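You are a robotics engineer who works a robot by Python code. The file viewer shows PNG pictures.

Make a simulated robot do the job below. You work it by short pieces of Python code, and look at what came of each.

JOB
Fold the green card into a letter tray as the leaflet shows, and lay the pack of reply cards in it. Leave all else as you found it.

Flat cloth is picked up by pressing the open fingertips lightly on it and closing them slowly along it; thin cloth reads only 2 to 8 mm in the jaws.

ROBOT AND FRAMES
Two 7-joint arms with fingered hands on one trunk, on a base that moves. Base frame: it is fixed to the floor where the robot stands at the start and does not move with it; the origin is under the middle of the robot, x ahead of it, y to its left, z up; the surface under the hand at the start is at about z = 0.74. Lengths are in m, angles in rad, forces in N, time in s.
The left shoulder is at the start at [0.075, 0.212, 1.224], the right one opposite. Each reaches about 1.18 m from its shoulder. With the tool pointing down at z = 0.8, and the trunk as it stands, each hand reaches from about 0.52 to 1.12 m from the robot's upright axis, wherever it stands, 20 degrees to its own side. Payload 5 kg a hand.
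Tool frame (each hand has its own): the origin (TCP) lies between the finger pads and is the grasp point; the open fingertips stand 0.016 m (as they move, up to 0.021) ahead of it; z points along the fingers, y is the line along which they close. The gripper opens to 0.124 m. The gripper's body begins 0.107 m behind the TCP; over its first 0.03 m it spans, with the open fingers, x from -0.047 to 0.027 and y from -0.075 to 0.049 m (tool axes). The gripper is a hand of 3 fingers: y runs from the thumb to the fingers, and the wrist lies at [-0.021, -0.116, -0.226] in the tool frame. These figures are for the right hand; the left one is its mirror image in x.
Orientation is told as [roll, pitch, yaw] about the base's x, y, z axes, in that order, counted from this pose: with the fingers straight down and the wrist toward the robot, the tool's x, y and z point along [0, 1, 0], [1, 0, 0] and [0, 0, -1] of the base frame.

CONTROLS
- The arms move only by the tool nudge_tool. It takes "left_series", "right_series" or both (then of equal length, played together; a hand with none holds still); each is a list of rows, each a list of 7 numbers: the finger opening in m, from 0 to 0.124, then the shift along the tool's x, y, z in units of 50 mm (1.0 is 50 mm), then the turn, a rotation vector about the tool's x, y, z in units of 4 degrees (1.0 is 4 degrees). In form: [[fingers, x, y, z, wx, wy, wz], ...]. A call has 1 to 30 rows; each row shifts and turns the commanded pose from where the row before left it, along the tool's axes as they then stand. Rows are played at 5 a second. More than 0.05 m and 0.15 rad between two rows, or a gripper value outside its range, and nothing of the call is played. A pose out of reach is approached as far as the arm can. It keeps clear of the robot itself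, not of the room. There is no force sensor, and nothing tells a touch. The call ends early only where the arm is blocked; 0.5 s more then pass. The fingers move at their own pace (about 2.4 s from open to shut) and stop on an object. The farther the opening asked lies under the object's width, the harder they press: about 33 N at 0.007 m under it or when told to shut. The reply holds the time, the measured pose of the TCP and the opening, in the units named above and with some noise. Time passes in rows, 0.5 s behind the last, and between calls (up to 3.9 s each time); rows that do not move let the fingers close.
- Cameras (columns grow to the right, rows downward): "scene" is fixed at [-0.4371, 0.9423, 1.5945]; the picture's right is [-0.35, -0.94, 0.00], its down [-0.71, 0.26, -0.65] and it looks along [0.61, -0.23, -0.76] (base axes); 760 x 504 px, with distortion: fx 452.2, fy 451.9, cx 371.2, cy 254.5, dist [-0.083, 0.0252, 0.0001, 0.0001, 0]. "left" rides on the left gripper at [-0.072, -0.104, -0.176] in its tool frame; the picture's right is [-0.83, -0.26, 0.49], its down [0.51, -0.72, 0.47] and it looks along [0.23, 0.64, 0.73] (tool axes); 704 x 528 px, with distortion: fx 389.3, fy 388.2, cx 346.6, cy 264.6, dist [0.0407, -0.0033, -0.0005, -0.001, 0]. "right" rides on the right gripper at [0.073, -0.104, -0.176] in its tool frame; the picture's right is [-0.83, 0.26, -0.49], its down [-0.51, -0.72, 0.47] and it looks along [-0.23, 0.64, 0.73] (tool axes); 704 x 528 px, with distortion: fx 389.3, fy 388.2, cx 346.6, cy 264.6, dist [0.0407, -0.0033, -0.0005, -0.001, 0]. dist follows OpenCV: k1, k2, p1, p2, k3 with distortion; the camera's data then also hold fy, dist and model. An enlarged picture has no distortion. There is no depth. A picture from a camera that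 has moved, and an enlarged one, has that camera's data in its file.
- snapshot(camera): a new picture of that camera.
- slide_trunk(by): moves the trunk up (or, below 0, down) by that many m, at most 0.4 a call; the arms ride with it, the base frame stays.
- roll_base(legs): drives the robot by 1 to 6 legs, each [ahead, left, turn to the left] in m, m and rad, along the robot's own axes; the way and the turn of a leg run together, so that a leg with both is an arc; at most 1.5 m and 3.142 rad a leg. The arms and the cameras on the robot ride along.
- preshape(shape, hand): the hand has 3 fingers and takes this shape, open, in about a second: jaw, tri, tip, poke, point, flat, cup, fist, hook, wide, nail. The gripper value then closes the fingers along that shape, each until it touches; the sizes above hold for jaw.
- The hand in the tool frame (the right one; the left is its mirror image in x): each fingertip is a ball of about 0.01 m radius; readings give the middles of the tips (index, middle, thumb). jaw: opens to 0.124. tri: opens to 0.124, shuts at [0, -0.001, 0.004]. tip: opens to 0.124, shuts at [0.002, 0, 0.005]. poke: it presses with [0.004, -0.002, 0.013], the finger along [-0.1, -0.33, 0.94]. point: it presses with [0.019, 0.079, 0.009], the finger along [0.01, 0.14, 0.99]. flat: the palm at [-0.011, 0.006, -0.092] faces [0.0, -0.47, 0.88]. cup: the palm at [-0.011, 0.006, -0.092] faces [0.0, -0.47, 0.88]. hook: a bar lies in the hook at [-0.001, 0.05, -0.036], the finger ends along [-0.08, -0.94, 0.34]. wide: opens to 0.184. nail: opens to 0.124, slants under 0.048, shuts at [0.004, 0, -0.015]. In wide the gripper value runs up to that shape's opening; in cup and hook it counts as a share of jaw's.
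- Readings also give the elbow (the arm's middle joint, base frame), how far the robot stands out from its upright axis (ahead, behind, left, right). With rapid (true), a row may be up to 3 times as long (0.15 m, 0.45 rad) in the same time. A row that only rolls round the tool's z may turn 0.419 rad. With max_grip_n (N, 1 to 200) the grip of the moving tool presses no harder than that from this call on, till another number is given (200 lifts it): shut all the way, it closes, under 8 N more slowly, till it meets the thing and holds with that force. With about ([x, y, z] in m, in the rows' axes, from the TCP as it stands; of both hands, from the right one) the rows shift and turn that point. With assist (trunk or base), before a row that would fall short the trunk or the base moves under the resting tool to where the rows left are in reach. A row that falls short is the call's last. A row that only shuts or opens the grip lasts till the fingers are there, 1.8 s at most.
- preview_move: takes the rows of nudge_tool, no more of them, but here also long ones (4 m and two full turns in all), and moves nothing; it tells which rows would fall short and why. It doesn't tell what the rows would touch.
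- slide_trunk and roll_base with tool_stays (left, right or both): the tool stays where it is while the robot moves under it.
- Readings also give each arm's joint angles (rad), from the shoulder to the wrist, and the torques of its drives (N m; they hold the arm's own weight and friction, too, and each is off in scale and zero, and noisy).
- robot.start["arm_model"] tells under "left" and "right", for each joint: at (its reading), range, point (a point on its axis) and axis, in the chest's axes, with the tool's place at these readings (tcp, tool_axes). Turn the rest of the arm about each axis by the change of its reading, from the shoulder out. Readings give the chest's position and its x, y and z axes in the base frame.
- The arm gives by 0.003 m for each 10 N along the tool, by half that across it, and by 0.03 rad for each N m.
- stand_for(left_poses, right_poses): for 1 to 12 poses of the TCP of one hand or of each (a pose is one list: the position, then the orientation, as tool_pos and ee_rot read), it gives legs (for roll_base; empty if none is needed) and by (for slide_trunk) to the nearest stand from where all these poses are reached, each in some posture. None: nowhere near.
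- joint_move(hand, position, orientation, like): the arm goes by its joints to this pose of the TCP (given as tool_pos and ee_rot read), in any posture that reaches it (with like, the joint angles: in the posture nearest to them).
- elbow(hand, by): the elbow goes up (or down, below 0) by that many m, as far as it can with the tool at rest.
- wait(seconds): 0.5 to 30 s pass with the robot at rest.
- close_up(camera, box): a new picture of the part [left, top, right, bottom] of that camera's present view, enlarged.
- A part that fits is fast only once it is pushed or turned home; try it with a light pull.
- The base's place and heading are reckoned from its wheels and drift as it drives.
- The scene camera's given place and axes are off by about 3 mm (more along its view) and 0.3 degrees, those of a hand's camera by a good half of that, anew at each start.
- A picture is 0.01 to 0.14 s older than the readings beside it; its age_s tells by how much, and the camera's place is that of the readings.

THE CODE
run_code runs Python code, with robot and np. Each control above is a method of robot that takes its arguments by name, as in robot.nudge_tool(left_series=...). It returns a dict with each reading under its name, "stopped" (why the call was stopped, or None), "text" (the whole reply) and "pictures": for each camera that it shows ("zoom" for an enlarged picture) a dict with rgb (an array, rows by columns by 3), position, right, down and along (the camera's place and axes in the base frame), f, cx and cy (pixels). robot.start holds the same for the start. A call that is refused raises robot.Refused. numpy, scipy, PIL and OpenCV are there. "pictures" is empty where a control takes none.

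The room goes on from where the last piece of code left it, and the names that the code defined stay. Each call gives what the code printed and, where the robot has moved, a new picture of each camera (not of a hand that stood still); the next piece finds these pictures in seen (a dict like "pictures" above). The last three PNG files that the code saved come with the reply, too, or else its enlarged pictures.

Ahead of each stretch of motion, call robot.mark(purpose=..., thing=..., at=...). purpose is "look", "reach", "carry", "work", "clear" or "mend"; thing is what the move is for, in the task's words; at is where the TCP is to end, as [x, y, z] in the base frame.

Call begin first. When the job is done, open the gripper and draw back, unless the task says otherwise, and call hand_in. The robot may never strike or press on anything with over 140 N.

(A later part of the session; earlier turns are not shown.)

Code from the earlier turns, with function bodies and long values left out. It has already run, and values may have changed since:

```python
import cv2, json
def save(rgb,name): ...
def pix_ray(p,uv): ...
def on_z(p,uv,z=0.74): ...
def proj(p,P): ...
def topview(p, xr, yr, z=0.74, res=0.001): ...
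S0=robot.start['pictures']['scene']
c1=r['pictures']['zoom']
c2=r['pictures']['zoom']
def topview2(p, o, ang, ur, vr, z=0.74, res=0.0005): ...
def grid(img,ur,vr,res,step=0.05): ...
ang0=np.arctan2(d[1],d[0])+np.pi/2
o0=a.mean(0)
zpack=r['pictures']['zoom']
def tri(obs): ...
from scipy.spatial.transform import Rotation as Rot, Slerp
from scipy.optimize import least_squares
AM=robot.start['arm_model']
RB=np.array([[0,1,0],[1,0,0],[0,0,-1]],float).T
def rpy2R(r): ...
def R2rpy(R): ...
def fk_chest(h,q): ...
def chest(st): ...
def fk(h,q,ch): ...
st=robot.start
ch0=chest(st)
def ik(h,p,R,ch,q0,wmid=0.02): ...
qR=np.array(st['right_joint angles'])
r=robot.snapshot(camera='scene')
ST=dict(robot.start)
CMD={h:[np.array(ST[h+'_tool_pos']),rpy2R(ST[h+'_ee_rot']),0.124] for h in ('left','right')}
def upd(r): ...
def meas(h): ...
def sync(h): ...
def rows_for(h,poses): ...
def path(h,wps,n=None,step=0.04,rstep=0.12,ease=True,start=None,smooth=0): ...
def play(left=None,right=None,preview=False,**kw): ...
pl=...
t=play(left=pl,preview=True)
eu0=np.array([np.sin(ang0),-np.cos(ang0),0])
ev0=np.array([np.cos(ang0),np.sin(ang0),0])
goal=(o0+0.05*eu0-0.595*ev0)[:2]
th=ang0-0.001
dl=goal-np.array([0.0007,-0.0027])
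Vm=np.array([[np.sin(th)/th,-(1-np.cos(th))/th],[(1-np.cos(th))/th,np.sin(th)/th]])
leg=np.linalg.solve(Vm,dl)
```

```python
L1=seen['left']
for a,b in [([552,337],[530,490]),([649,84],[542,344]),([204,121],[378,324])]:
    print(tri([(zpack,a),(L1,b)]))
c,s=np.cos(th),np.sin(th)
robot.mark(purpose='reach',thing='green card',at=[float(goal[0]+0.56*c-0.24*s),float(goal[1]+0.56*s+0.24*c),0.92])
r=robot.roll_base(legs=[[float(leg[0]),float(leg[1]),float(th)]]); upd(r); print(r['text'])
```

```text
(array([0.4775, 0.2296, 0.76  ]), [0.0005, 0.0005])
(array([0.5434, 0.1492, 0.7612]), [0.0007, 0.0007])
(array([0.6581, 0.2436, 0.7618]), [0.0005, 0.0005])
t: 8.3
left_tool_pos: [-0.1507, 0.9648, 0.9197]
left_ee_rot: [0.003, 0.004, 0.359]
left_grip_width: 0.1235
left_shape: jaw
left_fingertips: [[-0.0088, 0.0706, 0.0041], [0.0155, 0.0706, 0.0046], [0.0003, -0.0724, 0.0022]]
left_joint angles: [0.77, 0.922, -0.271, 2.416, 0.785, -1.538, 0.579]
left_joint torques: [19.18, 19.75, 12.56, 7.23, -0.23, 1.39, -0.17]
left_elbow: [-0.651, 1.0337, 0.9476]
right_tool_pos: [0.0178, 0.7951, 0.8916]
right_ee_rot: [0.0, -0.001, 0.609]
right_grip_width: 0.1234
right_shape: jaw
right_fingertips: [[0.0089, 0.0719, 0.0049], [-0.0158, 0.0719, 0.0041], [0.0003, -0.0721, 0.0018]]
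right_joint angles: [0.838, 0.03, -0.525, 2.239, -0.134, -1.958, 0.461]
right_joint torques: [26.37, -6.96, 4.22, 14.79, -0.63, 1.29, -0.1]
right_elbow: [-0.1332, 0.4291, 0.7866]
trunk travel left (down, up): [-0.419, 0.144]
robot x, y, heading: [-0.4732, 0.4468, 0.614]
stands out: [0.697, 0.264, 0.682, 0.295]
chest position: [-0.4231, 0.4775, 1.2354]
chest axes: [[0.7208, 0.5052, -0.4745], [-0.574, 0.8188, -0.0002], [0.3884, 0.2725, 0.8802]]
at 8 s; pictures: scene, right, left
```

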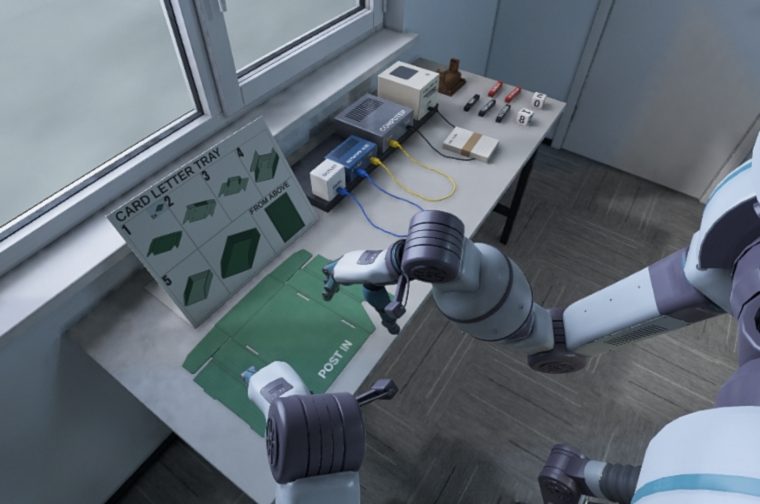

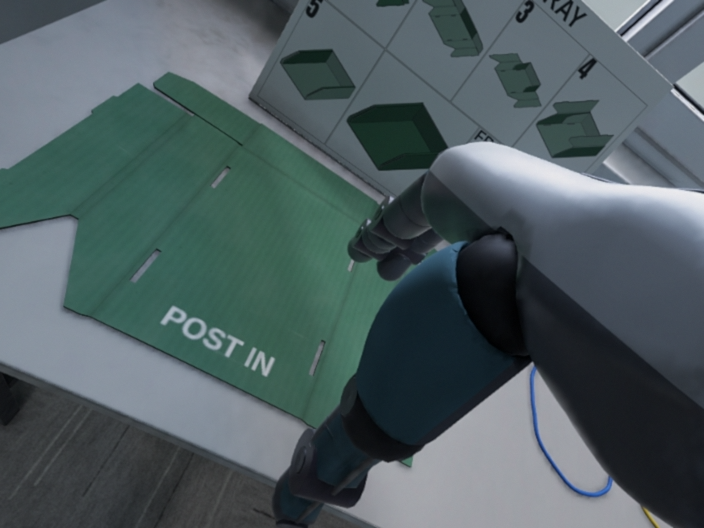

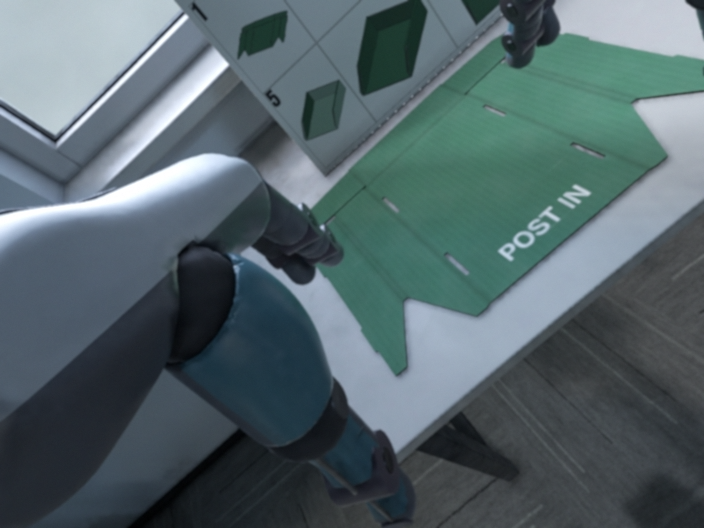

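```python
sync('left'); sync('right')
S2,R2,L2=seen['scene'],seen['right'],seen['left']
def zoom(cam,box,name=None):
    z=robot.close_up(camera=cam,box=[int(b) for b in box])['pictures']['zoom']
    if name: save(z['rgb'],name)
    return z
zr=zoom('right',[0,60,280,270],'a.png')
zl=zoom('left',[430,20,704,225],'b.png')
zp=zoom('scene',[420,105,520,180],'c.png')
ur=[-0.3,0.3]; vr=[-0.1,0.38]
```

```text
at 8 s; pictures: a.png, b.png, c.png
```

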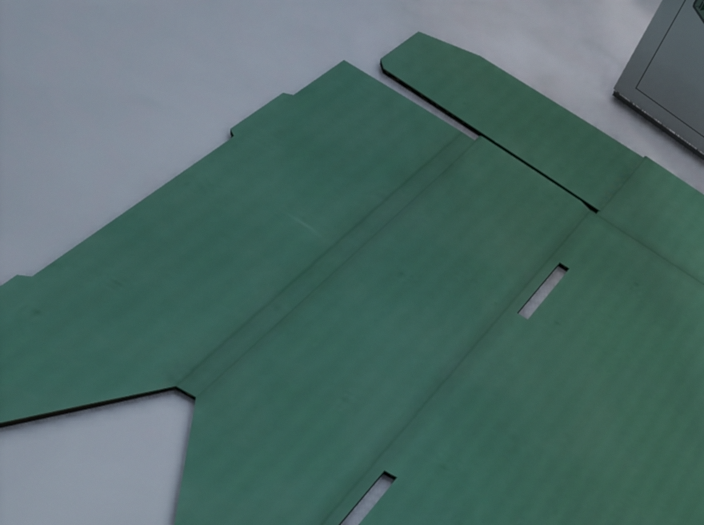

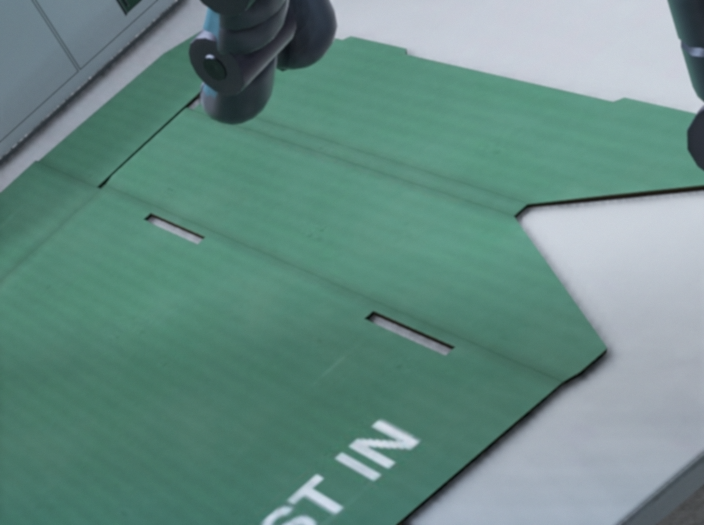

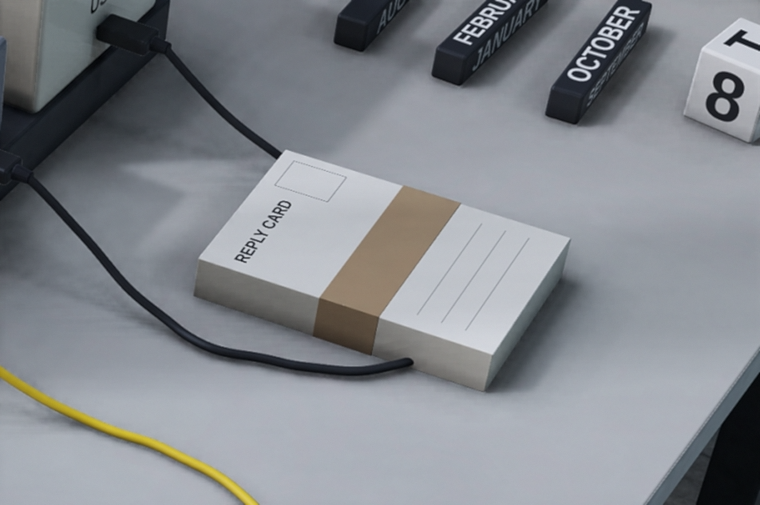

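```python
tr=topview2(R2,o0,ang0,ur,vr,0.742); tl=topview2(L2,o0,ang0,ur,vr,0.742)
save(grid(tr,ur,vr,0.0005),'a.png'); save(grid(tl,ur,vr,0.0005),'b.png')
z=zoom('right',[110,60,230,150],'c.png')
```

```text
at 8 s; pictures: a.png, b.png, c.png
```

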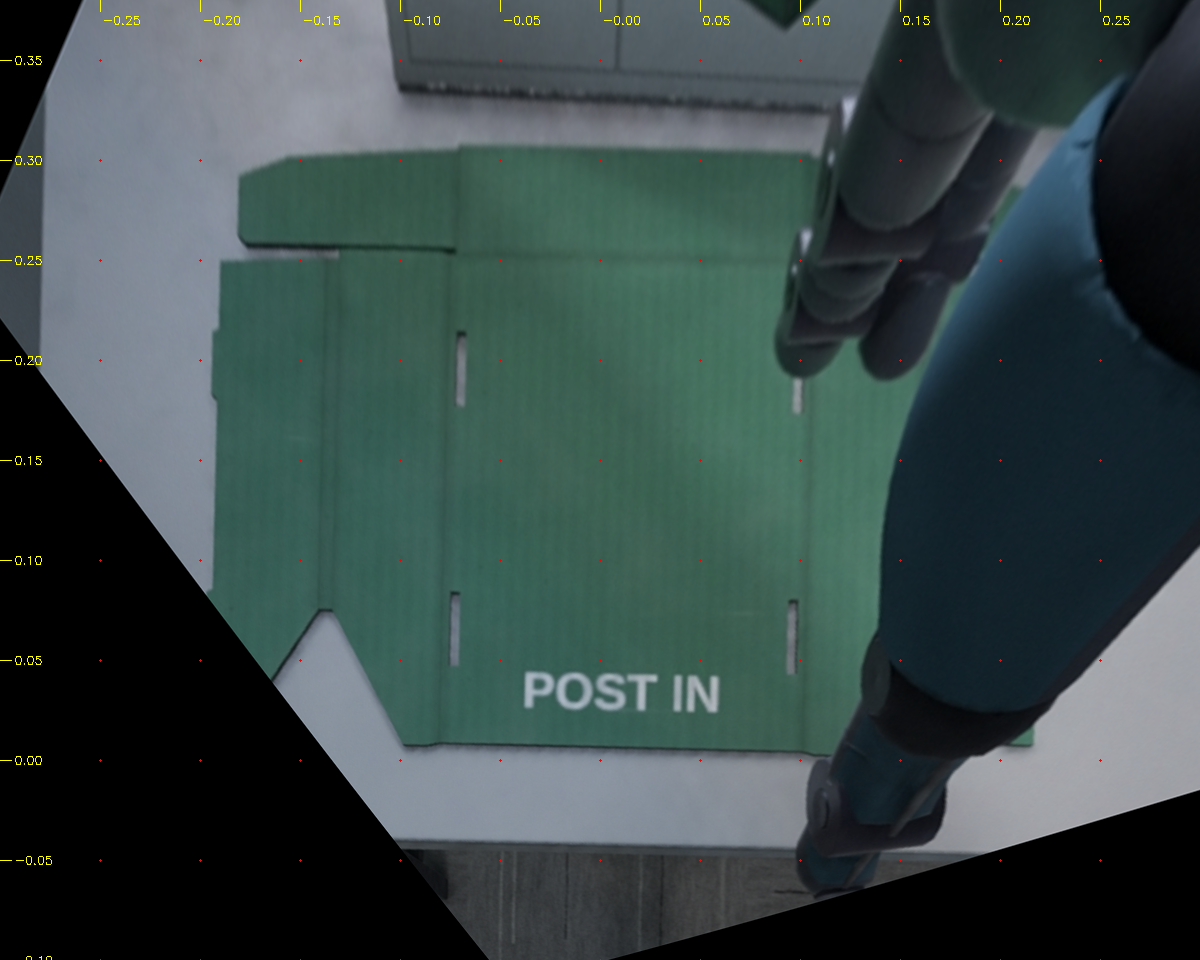

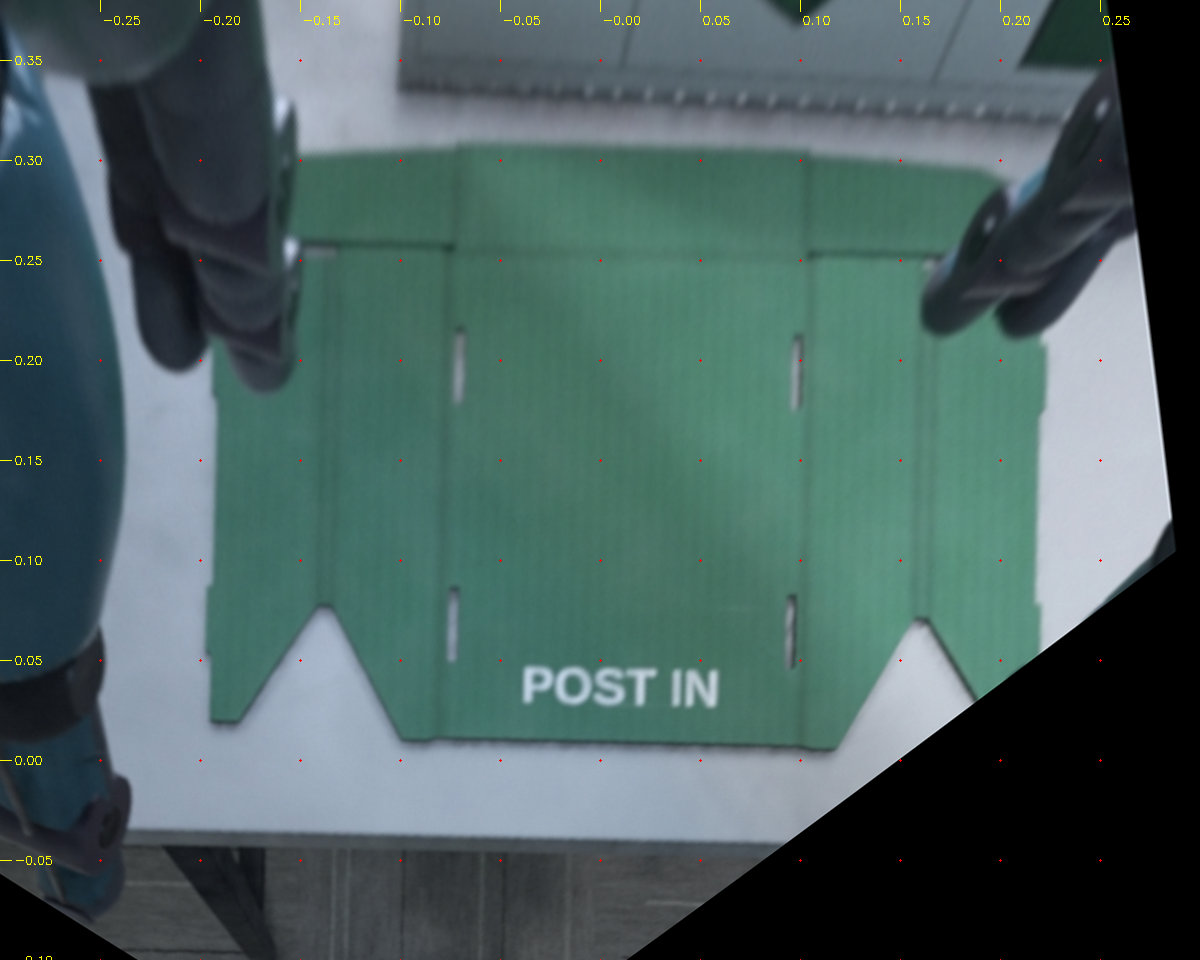

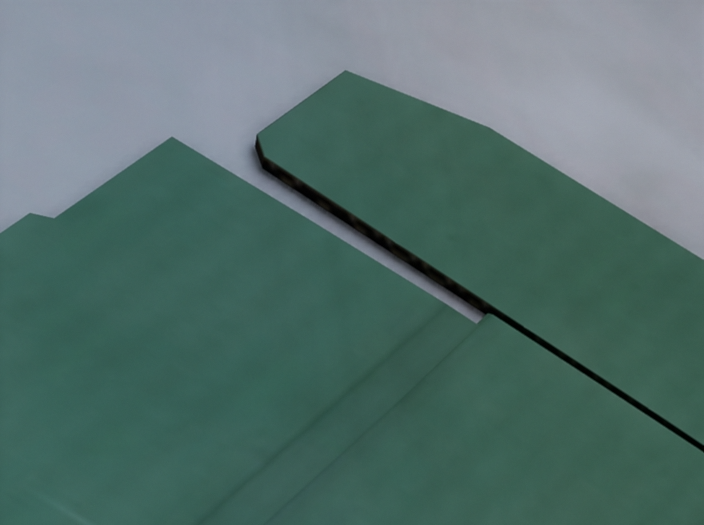

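```python
TH=0.003
# card frame: origin at the middle of the base's front edge (top face), u right, v back, w up
def side_polys(s):
    outer=[(0.091,0),(0.096,-0.002),(0.109,-0.002),(0.1465,0.065),(0.1465,0.245),(0.096,0.245),(0.091,0.243)]
    strip=[(0.1465,0.065),(0.153,0.065),(0.153,0.241),(0.1465,0.241)]
    inner=[(0.153,0.065),(0.191,0.005),(0.2055,0.005),(0.2055,0.039),(0.2085,0.041),(0.2085,0.071),(0.2055,0.073),(0.2055,0.169),(0.2085,0.171),(0.2085,0.201),(0.2055,0.203),(0.2055,0.237),(0.153,0.241)]
    ear=[(0.088,0.2465),(0.194,0.2465),(0.1975,0.25),(0.1975,0.281),(0.172,0.290),(0.088,0.296)]
    s1=[(0.082,0.038),(0.087,0.038),(0.087,0.075),(0.082,0.075)]; s2=[(0.082,0.168),(0.087,0.168),(0.087,0.205),(0.082,0.205)]
    return [np.array([(s*a,b,0) for a,b in P]) for P in (outer,strip,inner,ear,s1,s2)]
def rot_about(P,p0,ax,deg):
    return (P-np.array(p0))@Rot.from_rotvec(np.array(ax,float)*np.radians(deg)).as_matrix().T+np.array(p0)
HZ=-0.0015
def fold(P,panel,A):
    P=np.atleast_2d(np.array(P,float)); nm=panel[:-1]; sd=panel[-1]; s=1 if sd=='R' else -1
    if panel=='base': return P
    if nm=='ear': P=rot_about(P,(s*0.088,0,HZ),(0,-s,0),A.get('ear'+sd,0))
    if nm=='ear' or panel=='back': return rot_about(P,(0,0.243,HZ),(1,0,0),A.get('back',0))
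    f=A.get('flap'+sd,0)
    if nm=='inner': P=rot_about(P,(s*0.153,0,HZ),(0,-s,0),f/2)
    if nm in('inner','strip'): P=rot_about(P,(s*0.1465,0,HZ),(0,-s,0),f/2)
    return rot_about(P,(s*0.091,0,HZ),(0,-s,0),A.get('wall'+sd,0))
def card_polys(A={}):
    out=[np.array([(-0.091,0,0),(0.091,0,0),(0.091,0.243,0),(-0.091,0.243,0)]),fold([(-0.088,0.243,0),(0.088,0.243,0),(0.088,0.298,0),(-0.088,0.298,0)],'back',A)]
    for s,sd in((1,'R'),(-1,'L')):
        o,stp,inn,e,s1,s2=side_polys(s)
        out+=[fold(o,'outer'+sd,A),fold(stp,'strip'+sd,A),fold(inn,'inner'+sd,A),fold(e,'ear'+sd,A),s1,s2]
    return out
def frameR(a): return np.array([[np.sin(a),np.cos(a),0],[-np.cos(a),np.sin(a),0],[0,0,1]])
def c2w(P,C): return np.array(P,float)@frameR(C[3]).T+np.array(C[:3])
def w2c(P,C): return (np.array(P,float)-np.array(C[:3]))@frameR(C[3])
def overlay(p,C,A={},name=None,scale=1,pts=None):
    img=np.ascontiguousarray(np.asarray(p['rgb']).astype(np.uint8)).copy()
    if scale!=1: img=cv2.resize(img,None,fx=scale,fy=scale,interpolation=cv2.INTER_CUBIC)
    for P in card_polys(A):
        Q=np.vstack([np.linspace(a,b,6) for a,b in zip(P,np.roll(P,-1,0))]); W=c2w(Q,C)
        if ((W-p['position'])@p['along']).min()<0.03: continue
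        uv=(proj(p,W)+0.5)*scale-0.5
        cv2.polylines(img,[np.clip(uv*16,-2e5,2e5).astype(np.int32)],True,(255,60,60),1,cv2.LINE_AA,4)
    if pts is not None:
        for uv in (proj(p,pts)+0.5)*scale-0.5: cv2.circle(img,(int(uv[0]),int(uv[1])),3,(255,255,0),1)
    if name: save(img,name)
    return img
obs=[(zr,(344,61),(-0.2055,0.237,0)),(zr,(419,32),(-0.1975,0.281,0)),(zr,(645,156),(-0.088,0.298,0)),(zr,(176,386),(-0.153,0.065,0)),(zr,(196,398),(-0.1465,0.065,0)),
(zr,(561,263),(-0.087,0.205,0)),(zr,(569,268),(-0.082,0.205,0)),(zr,(527,320),(-0.082,0.168,0)),(zr,(386,471),(-0.087,0.075,0)),
(zl,(606,350),(0.109,-0.002,0)),(zl,(515,215),(0.1465,0.065,0)),(zl,(527,205),(0.153,0.065,0)),(zl,(366,317),(0.082,0.075,0)),(zl,(454,347),(0.087,0.038,0)),(zl,(145,218),(0.082,0.205,0)),(zl,(204,238),(0.087,0.168,0)),(zl,(37,160),(0.088,0.298,0)),
(R2,(64,307),(-0.109,-0.002,0)),(R2,(319,340),(0.082,0.075,0)),(R2,(314,377),(0.087,0.038,0)),(L2,(477,315),(-0.109,-0.002,0)),(L2,(397,375),(-0.2055,0.005,0)),(L2,(406,298),(-0.153,0.065,0))]
def fitpose(obs,C0,fixz=False,A={},free=()):
    def un(x):
        C=np.array(x[:4]); 
        if fixz: C[2]=C0[2]
        AA=dict(A); AA.update({k:x[4+i] for i,k in enumerate(free)}); return C,AA
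    def f(x):
        C,AA=un(x); o=[]
        for ob in obs:
            p,uv,m=ob[:3]; m=fold(m,ob[3],AA)[0] if len(ob)>3 else m
            W=c2w(m,C); o+=list((proj(p,W)[0]-uv)/p['f']*np.linalg.norm(W-p['position'])*1000)
        return np.array(o)
    s=least_squares(f,np.r_[C0,[A.get(k,0) for k in free]],x_scale=np.r_[.001,.001,.001,.01,[1]*len(free)]); C,AA=un(s.x)
    return C,AA,s.fun.reshape(-1,2)
C,_,res=fitpose(obs,[o0[0],o0[1],0.743,ang0]); print(C,np.degrees(C[3])); print(res.round(1).T)
for nm,sub in(('R',[o for o in obs if o[0] is zr or o[0] is R2]),('L',[o for o in obs if o[0] is zl or o[0] is L2])):
    Cx,_,res=fitpose(sub,C); print(nm,Cx,np.degrees(Cx[3]),np.abs(res).max())
overlay(R2,C,name='a.png',scale=1.6); overlay(L2,C,name='b.png',scale=1.6)
for o in obs[:9]: pass
print(tri([(R2,(319,340)),(zl,(366,317))]),tri([(R2,(64,307)),(L2,(477,315))]),tri([(zr,(176,386)),(L2,(406,298))]))
```

```text
[-0.0042  0.8397  0.74    0.6037] 34.589057447537996
[[ 0.2 -0.  -0.5  1.3  1.1 -1.   0.1  0.5  0.1  2.   0.3  0.9 -0.   1.9 -0.5  1.6 -0.3  1.4  2.2 -0.7  1.2  0.5 -2.6]
 [ 0.7  0.2  0.1 -0.5 -1.  -0.5  0.2 -0.5 -0.8 -0.8  0.3 -0.5  1.2 -0.1  1.5 -0.2  0.9 -1.9 -2.2 -2.7  1.3  1.5  3.8]]
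R [-0.0061  0.8382  0.7418  0.601 ] 34.43568234576768 2.4485576068619506
L [-0.0018  0.8402  0.7382  0.6006] 34.409810934238884 2.538101934079641
(array([0.0963, 0.8146, 0.7486]), [0.0014, 0.0014]) (array([-0.0686,  0.9273,  0.7429]), [0.0015, 0.0015]) (array([-0.0412,  0.9943,  0.7531]), [0.0003, 0.0003])
at 8 s; pictures: a.png, b.png
```

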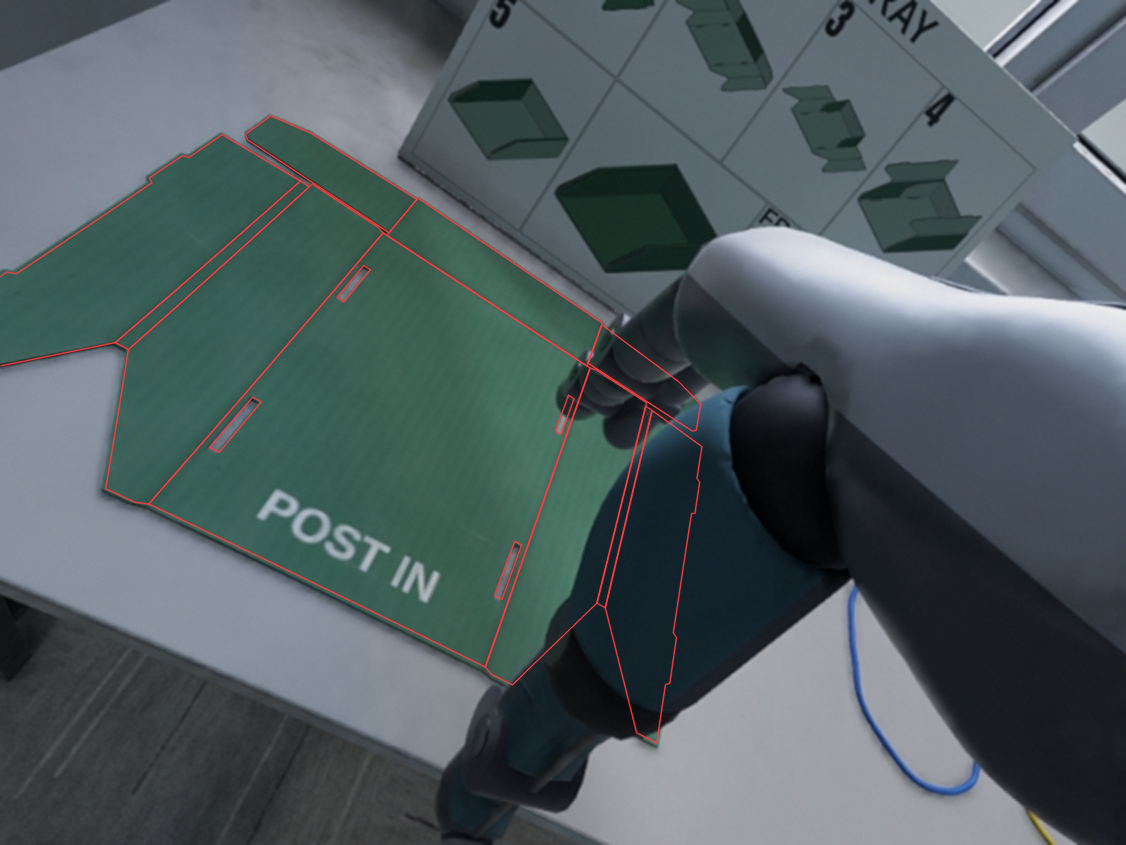

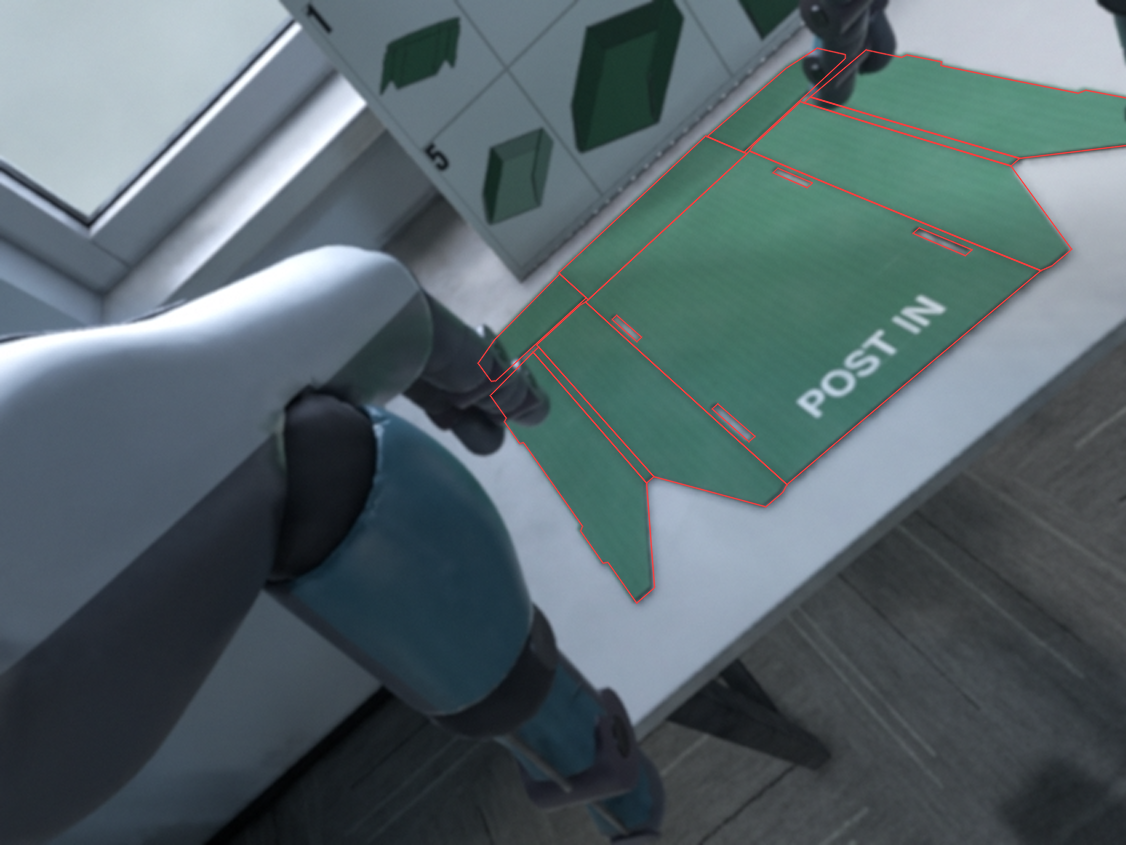

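```python
C=np.array([-0.0055,0.8392,0.742,0.6015]); C0=C.copy()
WF=C.copy(); WF[2]=0   # fixed work frame (u,v,z)
def W(u,v,z): return c2w([u,v,z],WF)
def Wi(p): return w2c(p,WF)
def ori(yaw=0,pitch=0,roll=0,F=None):
    # degrees; yaw from facing the window; pitch>0: fingers point forward (hand leans back to the wrist side); roll>0: fingers point to the hand's left
    a=(WF if F is None else F)[3]
    return Rot.from_euler('xyz',[np.radians(roll),-np.radians(pitch),a+np.radians(yaw)]).as_matrix()@RB
def tips(h):
    p,R=meas(h); return Wi(p+np.array(ST[h+'_fingertips'])@R.T)
print(Wi(CMD['right'][0]),Wi(CMD['left'][0]))
tg=W(0.06,0.08,0.86)
robot.mark(purpose='reach',thing='back wall of the green card',at=list(map(float,tg)))
r=robot.preshape(shape='nail',hand='right'); upd(r); print(ST['right_fingertips'],ST['right_grip_width'])
r=play(right=path('right',[(tg,ori(0),0.044)],n=8)); print(r['text'])
```

```text
[ 0.0495 -0.0057  0.8916] [-0.1857 -0.0486  0.9197]
[[-0.0003, 0.071, 0.0023], [-0.0127, -0.0039, -0.0543], [0.0003, -0.0721, 0.0018]] 0.1164
right pos [0.0944 0.8351 0.8601] err mm [-0.   0.1  0.1] rot err [-0.29  0.01  0.14] g 0.0511 elbow [-0.0215, 0.3888, 0.8316]
t: 11.4
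left_tool_pos: [-0.1506, 0.9647, 0.9199]
left_ee_rot: [0.003, 0.002, 0.359]
left_grip_width: 0.1235
left_shape: jaw
left_fingertips: [[-0.0088, 0.0706, 0.0041], [0.0155, 0.0706, 0.0046], [0.0003, -0.0724, 0.0022]]
left_joint angles: [0.771, 0.922, -0.271, 2.416, 0.785, -1.538, 0.579]
left_joint torques: [18.62, 19.97, 12.42, 7.35, -0.25, 1.3, -0.14]
left_elbow: [-0.6538, 1.0346, 0.9478]
right_tool_pos: [0.0944, 0.8351, 0.8601]
right_ee_rot: [-0.004, 0.003, 0.604]
right_grip_width: 0.0511
right_shape: nail
right_fingertips: [[0.0036, 0.0343, -0.0119], [-0.0133, -0.0042, -0.0575], [0.0032, -0.0314, -0.0162]]
right_joint angles: [1.019, 0.23, -0.635, 2.028, 0.11, -1.799, 0.691]
right_joint torques: [33.89, -2.44, 8.8, 15.09, -0.88, 1.11, -0.13]
right_elbow: [-0.0215, 0.3888, 0.8316]
right joints allow a turn about the tool's z of: [1.047, -4.189]
trunk travel left (down, up): [-0.419, 0.144]
robot x, y, heading: [-0.4732, 0.4469, 0.614]
stands out: [0.768, 0.264, 0.682, 0.384]
chest position: [-0.423, 0.4773, 1.2349]
chest axes: [[0.7206, 0.5051, -0.475], [-0.574, 0.8189, 0.0], [0.389, 0.2726, 0.88]]
at 11 s; pictures: scene, right
```

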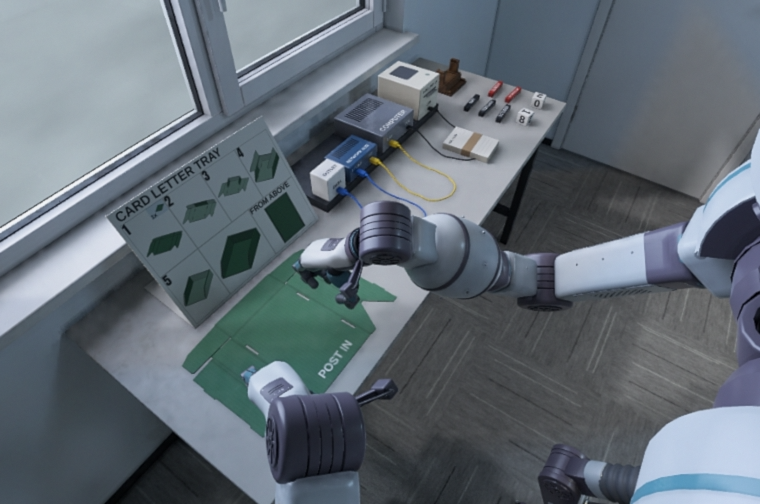

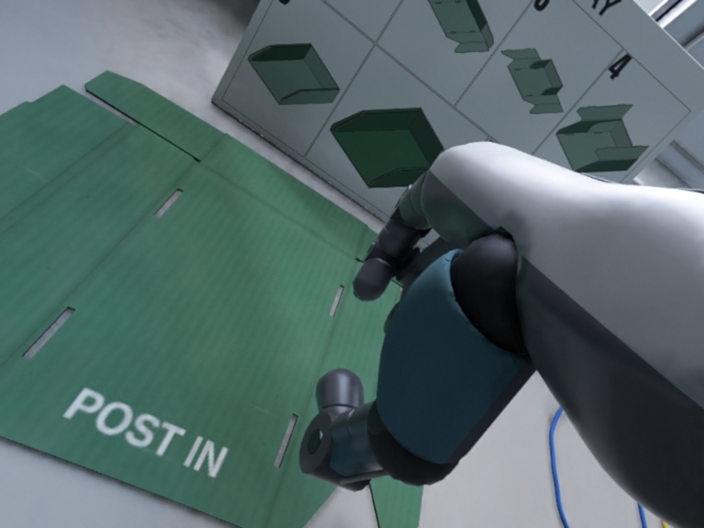

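```python
R3=seen['right']; S3=seen['scene']
L3=robot.snapshot(camera='left')['pictures']['left']
p,R=meas('right'); T=p+np.array(ST['right_fingertips'])@R.T
print(proj(L3,T),proj(S3,T),proj(R3,T))
c=proj(L3,T).mean(0)
save(cv2.resize(np.asarray(L3['rgb']).astype(np.uint8),None,fx=1.3,fy=1.3),'a.png')
zl3=zoom('left',[c[0]-80,max(0,c[1]-50),c[0]+80,max(0,c[1]-50)+120],'b.png')
zs3=zoom('scene',[280,245,370,305],'c.png')
```

```text
[[497.3542  43.4773]
 [542.5945 -22.7992]
 [561.0795  54.6661]] [[315.0102 280.989 ]
 [333.6923 270.015 ]
 [340.8549 294.9215]] [[369.522  285.1367]
 [438.0308 326.1971]
 [342.9454 390.6581]]
at 11 s; pictures: a.png, b.png, c.png
```

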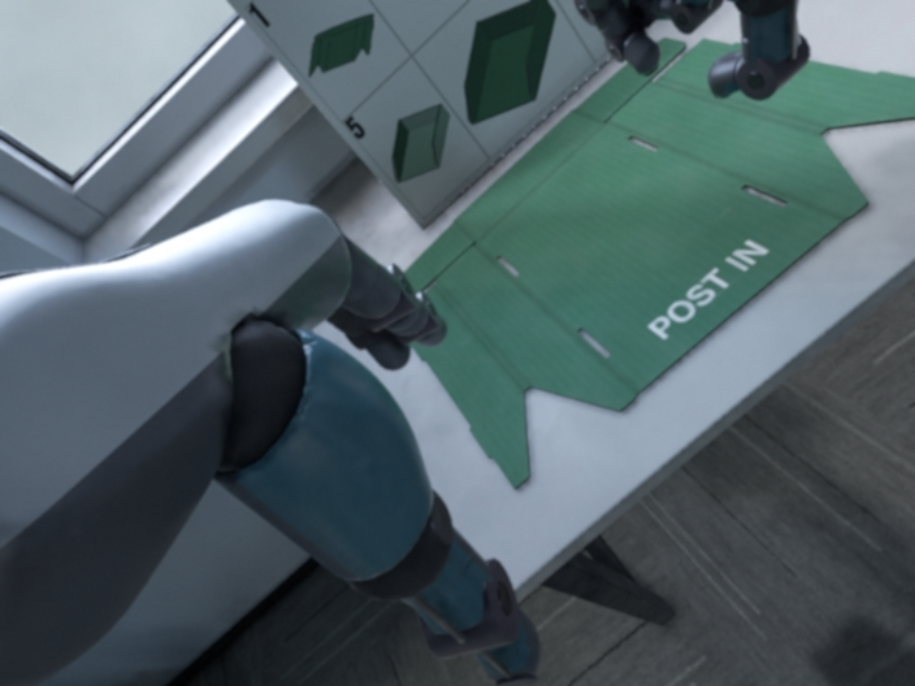

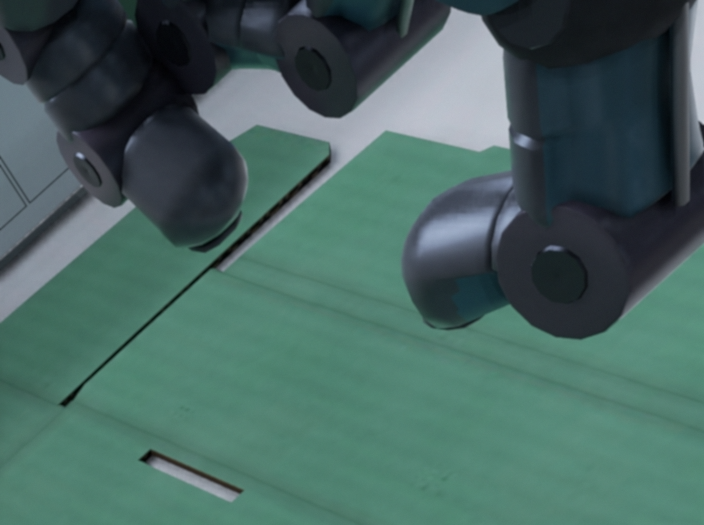

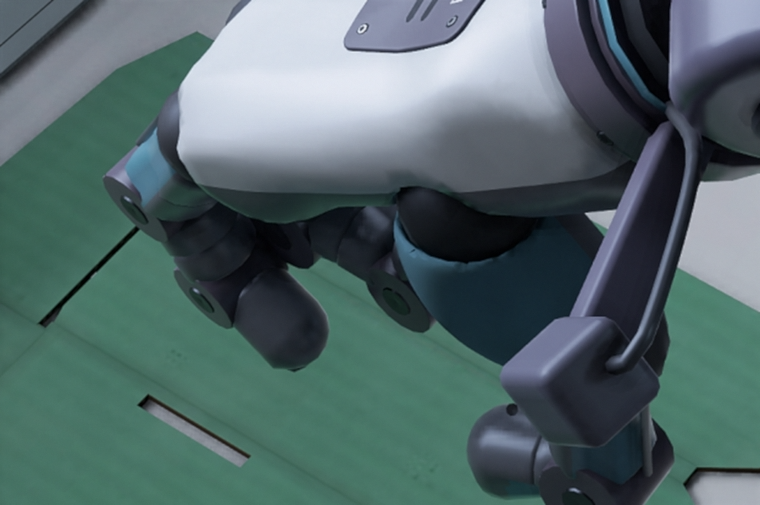

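```python
zl4=zoom('left',[470,20,530,65],'a.png')
zr4=zoom('right',[290,240,430,500],'b.png')
zs4=zoom('scene',[298,268,330,294],'c.png')
def tool(h,X):
    p,R=meas(h); return (np.array(X)-p)@R
for nm,z in (('l',zl4),('r',zr4),('s',zs4),('l3',zl3),('s3',zs3)): print(nm,proj(z,T).round(0).tolist(), z['f']/np.linalg.norm(T[0]-z['position'])/1000)
```

```text
l [[322.0, 272.0], [828.0, -468.0], [1057.0, 412.0]] 11.321100604832548
r [[371.0, 92.0], [510.0, 176.0], [317.0, 307.0]] 3.551588439902149
s [[395.0, 252.0], [669.0, 91.0], [774.0, 455.0]] 7.204746648858343
l3 [[199.0, 187.0], [388.0, -89.0], [474.0, 240.0]] 4.229146777667331
s3 [[298.0, 302.0], [455.0, 210.0], [514.0, 419.0]] 4.13039997444808
at 11 s; pictures: a.png, b.png, c.png
```

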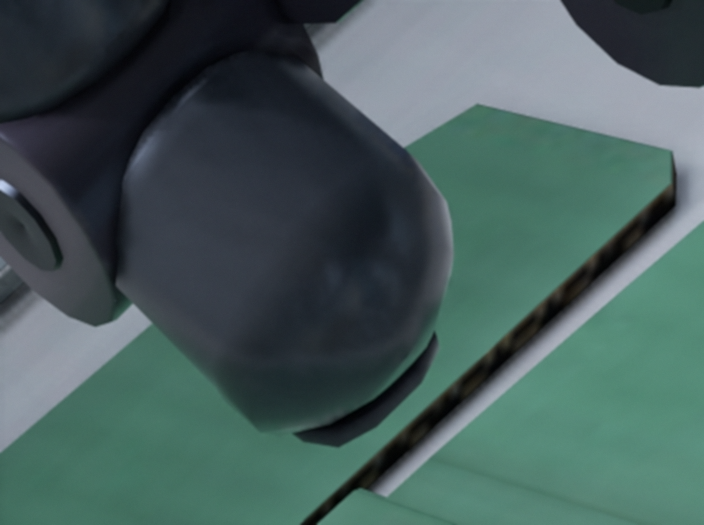

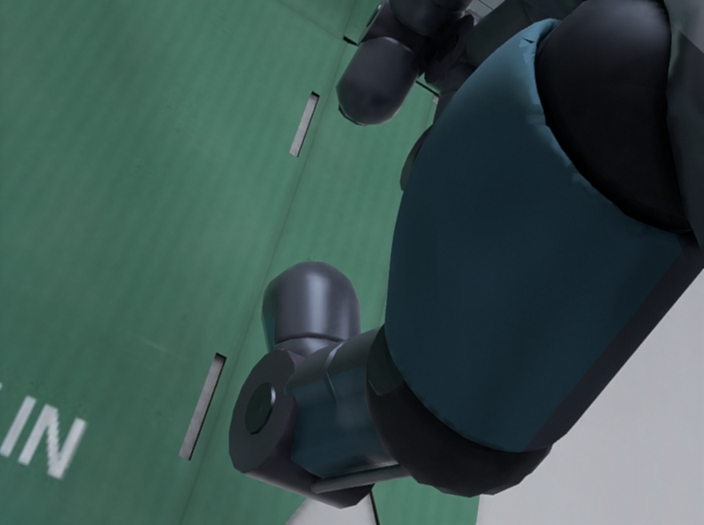

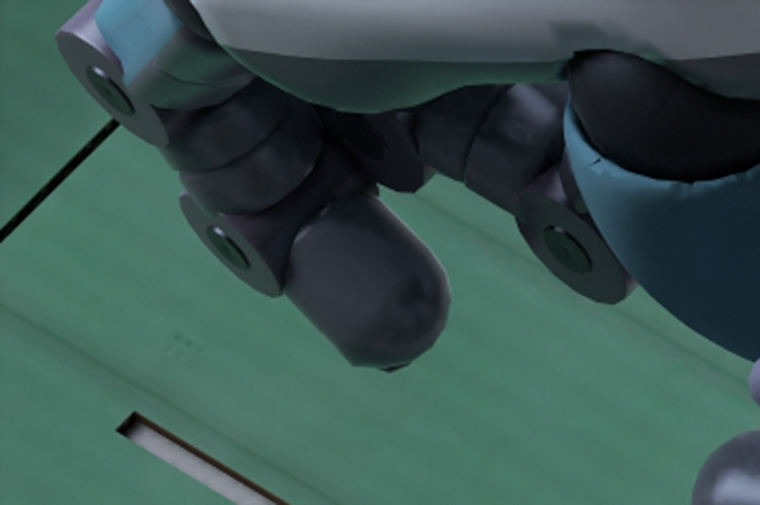

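```python
def sh(z,uv,cobs,i=0): return (z,np.array(uv,float)+proj(z,T[i])[0]-np.array(cobs))
def tt(o):
    X,e=tri(o); return (tool('right',X)*1000).round(1),e
print('tip',np.array(ST['right_fingertips'])*1000)
print('nail corner',tt([sh(zl4,(338,446),(332,272)),sh(zs4,(392,373),(378,297)),sh(zr4,(341,112),(375,88))]))
print('nail corner',tt([sh(zl4,(338,446),(332,272)),sh(zr4,(341,112),(375,88))]))
print('nail corner2',tt([sh(zl4,(437,360),(332,272)),sh(zr4,(363,126),(375,88))]))
print('DIP cap',tt([sh(zl4,(22,228),(332,272)),sh(zs4,(228,248),(378,297))]))
print('thumb IP cap',tt([sh(zl3,(558,273),(455,255),2),sh(zr4,(260,408),(312,308),2)]))
# same points by cutting the left camera's rays with the planes x=const of the tool
p,R=meas('right')
def cut(z,uv,x):
    v=pix_ray(z,uv)[0]; o=tool('right',z['position']); v=v@R; return ((o+v*(x-o[0])/v[0])*1000).round(1)
print('cam in tool',tool('right',zl4['position']))
for nm,o,x in [('nail',sh(zl4,(338,446),(332,272)),0.0036+0.005),('nail mid',sh(zl4,(390,415),(332,272)),0.0036),('DIP',sh(zl4,(22,228),(332,272)),0.0036+0.0125),('PIP',sh(zs4,(108,88),(378,297)),0.0036+0.0135),('DIPs',sh(zs4,(228,248),(378,297)),0.0036+0.0125),('tIP',sh(zl3,(558,273),(455,255),2),0.0032+0.0135),('tnail',sh(zl3,(440,329),(455,255),2),0.0032+0.005)]:
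    print(nm,cut(o[0],o[1],x))
```

```text
tip [[  3.6  34.3 -11.9]
 [-13.3  -4.2 -57.5]
 [  3.2 -31.4 -16.2]]
nail corner (array([ 7.9, 29.8, -2.1]), [0.0015, 0.0004, 0.0013])
nail corner (array([ 8.1, 29.8, -2. ]), [0.0014, 0.0014])
nail corner2 (array([ 1. , 27.3, -4.1]), [0.0009, 0.0009])
DIP cap (array([ 14.5,  51.3, -21.2]), [0.0006, 0.0006])
thumb IP cap (array([ 11.8, -59.1, -26.7]), [0.0007, 0.0007])
cam in tool [ 0.2004 -0.2463 -0.2348]
nail [ 8.6 31.3 -1.9]
nail mid [ 3.6 31.8 -0.3]
DIP [ 16.1  49.7 -22.3]
PIP [ 17.1  65.2 -49.2]
DIPs [ 16.1  48.6 -25.4]
tIP [ 16.7 -65.  -32.8]
tnail [  8.2 -31.7  -5.5]
at 11 s; pictures: none, as the robot has not moved
```

```python
obsS=[(c1,(141,197),(-0.2055,0.237,0)),(c1,(95,137),(-0.1975,0.281,0)),(c1,(502,481),(-0.2055,0.005,0)),(c1,(524,452),(-0.191,0.005,0)),(c1,(657,309),(-0.109,-0.002,0)),(c1,(483,305),(-0.153,0.065,0)),(c1,(492,295),(-0.1465,0.065,0)),
(c2,(326,68),(0.2055,0.237,0)),(c2,(252,42),(0.1975,0.281,0)),(c2,(701,271),(0.2055,0.005,0)),(c2,(685,292),(0.191,0.005,0)),(c2,(601,423),(0.109,-0.002,0)),(c2,(530,298),(0.1465,0.065,0)),(c2,(86,162),(0.088,0.298,0))]
CS,_,res=fitpose(obsS,C0,fixz=True); print(CS,np.degrees(CS[3]),res.round(1).T)
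def fixS(p):
    q=dict(p); Rz=frameR(C0[3])@frameR(CS[3]).T
    q['position']=c2w(w2c(p['position'],CS),C0)
    for k in('right','down','along'): q[k]=Rz@np.array(p[k])
    return q
Sx=fixS(S0)
X,e=tri([(Sx,(263,116)),(R2,(672,83))]); print('top right',Wi(X),e)
print('bottom',Wi(on_z(Sx,[(196,328),(317,223)],0.739)))
# hand clearance model (tool frame of the right hand, m)
def hand_caps(h,shape,g):
    a=g/2+0.0105
    if shape=='nail':
        I=[(0.004,0.043,-0.094),(0.004,a+0.031,-0.05),(0.004,a+0.016,-0.022),(0.004,a,-0.012)]
        M=[(-0.016,0.043,-0.094),(-0.016,0.04,-0.046),(-0.014,0.012,-0.04),(-0.013,-0.004,-0.057)]
        Tb=[(0.008,-0.025,-0.115),(0.004,-a-0.024,-0.068),(0.003,-a-0.028,-0.028),(0.003,-a,-0.016)]
    else:
        I=[(0.008,0.043,-0.094),(0.008,0.03+a*0.5,-0.046),(0.008,a+0.003,-0.016),(0.008,a,0.005)]
        M=[(-0.016,y,z) for _,y,z in I]
        Tb=[(0.008,-0.025,-0.115),(0.003,-0.02-a*0.6,-0.068),(0,-a-0.004,-0.026),(0,-a,0.004)]
    caps=[]
    for F,rs in((I,(0.014,0.012,0.0105)),(M,(0.014,0.012,0.0105)),(Tb,(0.021,0.014,0.011))):
        caps+=[(F[i],F[i+1],rs[i]) for i in range(3)]
    caps+=[((0.008,0.035,-0.1),(-0.01,-0.05,-0.15),0.022),((-0.018,0.035,-0.1),(-0.025,-0.05,-0.15),0.022),((-0.021,-0.066,-0.16),(-0.021,-0.116,-0.226),0.04),((-0.045,-0.116,-0.226),(0.005,-0.116,-0.226),0.048),((0.075,-0.11,-0.185),(0.075,-0.11,-0.185),0.024),((0.075,-0.11,-0.19),(0.01,-0.085,-0.185),0.012)]
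    sp=[]
    for a_,b_,r_ in caps:
        for t in np.linspace(0,1,max(2,int(np.linalg.norm(np.subtract(a_,b_))/0.008))): sp.append(np.r_[np.array(a_)*(1-t)+np.array(b_)*t,r_])
    sp=np.array(sp)
    if h=='left': sp[:,0]*=-1
    return sp
def spheres(h,pose,shape=None):
    sp=hand_caps(h,shape or ST[h+'_shape'],pose[2]); sp[:,:3]=pose[0]+sp[:,:3]@pose[1].T; return sp
def gap(pl,pr,sl=None,sr=None):
    a=spheres('left',pl,sl); b=spheres('right',pr,sr)
    return (np.linalg.norm(a[:,None,:3]-b[None,:,:3],axis=2)-a[:,None,3]-b[None,:,3]).min()
def gaps(L=None,R=None,sl=None,sr=None):
    L=L or [CMD['left']]; R=R or [CMD['right']]; n=max(len(L),len(R))
    return np.array([gap(L[min(i,len(L)-1)],R[min(i,len(R)-1)],sl,sr) for i in range(n)]).round(3)
def drawhand(img,p,h,pose,scale=1):
    for s in spheres(h,pose):
        d=(s[:3]-p['position'])@p['along']
        if d<0.04: continue
        uv=proj(p,s[:3])[0]*scale
        if abs(uv).max()<3000: cv2.circle(img,(int(uv[0]),int(uv[1])),int(s[3]*p['f']/d*scale),(255,255,0),1)
z=fixS(zoom('scene',[220,190,460,490])); img=overlay(z,C0,scale=1.5); drawhand(img,z,'left',CMD['left'],1.5); drawhand(img,z,'right',CMD['right'],1.5); save(img,'a.png')
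```

```text
[-0.0127  0.8416  0.742   0.6189] 35.460183953012226 [[-0.2 -1.4  0.5  0.7 -0.3 -0.2  0.1  0.1 -0.2  0.3  0.3  0.6 -0.  -0.3]
 [-0.2 -0.5 -0.1  0.2  0.3  0.7  0.  -0.3 -0.4  0.6  0.3 -0.7 -0.2 -0.4]]
top right [0.2977 0.4518 1.0096] [0.0024, 0.0024]
bottom [[-0.1164  0.3282  0.739 ]
 [ 0.2908  0.3105  0.739 ]]
at 11 s; pictures: a.png
```

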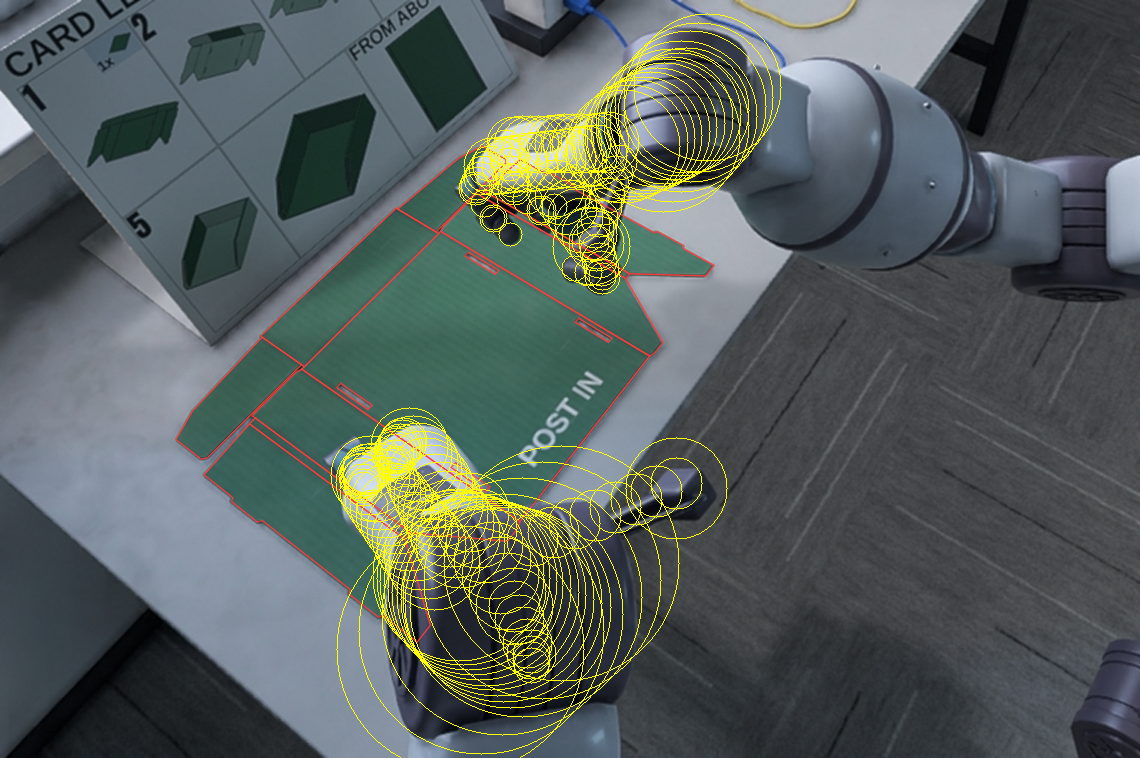

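```python
def at(pt,X,R,g): return (np.array(X)-R@np.array(pt),R,g)
def leafgap(h,pose,shape=None):
    s=spheres(h,pose,shape); q=Wi(s[:,:3])
    return (((0.323-0.0435*q[:,0]+0.52*(q[:,2]-0.739))-q[:,1])*0.887-s[:,3]).min()
NAIL=np.array([0.0036,0.0255,-0.001])
hold=(W(-0.048,0.085,0.775),ori(-40),0.045)
hold2=(W(-0.048,0.045,0.757),ori(-40),0.045)
hov=at(NAIL,W(0.055,0.255,0.80),ori(0,-8),0.044)
for nm,pr in (('hover',hov),('scoop',at(NAIL,W(0.055,0.266,0.739),ori(0,-8),0.044)),('end',at(NAIL,W(0.055,0.18,0.78),ori(15,-8),0.044))):
    print(nm,gap(hold if nm=='hover' else hold2,pr),leafgap('right',pr))
pr=path('right',[hov],n=10); pl=path('left',[(W(-0.11,0.02,0.86),ori(-30),0.08),(W(-0.055,0.08,0.80),ori(-40),0.05),hold],n=12)
print(gaps(pl,pr)); print(play(pl,pr,preview=True))
```

```text
hover 0.06218938716856899 0.052859577603961816
scoop 0.06760815635047288 0.014966937603961826
end 0.05943052650871232 0.11203841057107446
[0.106 0.092 0.078 0.065 0.055 0.049 0.049 0.052 0.059 0.062 0.064 0.062]
every row is in reach
left fingertips at the last pose, as now bent (base frame): [[0.107, 0.912, 0.77], [0.11, 0.937, 0.769], [-0.034, 0.934, 0.772]]
right fingertips at the last pose, as now bent (base frame): [[0.243, 0.942, 0.81], [0.228, 0.913, 0.86], [0.193, 0.909, 0.823]]
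at 11 s; pictures: scene
```

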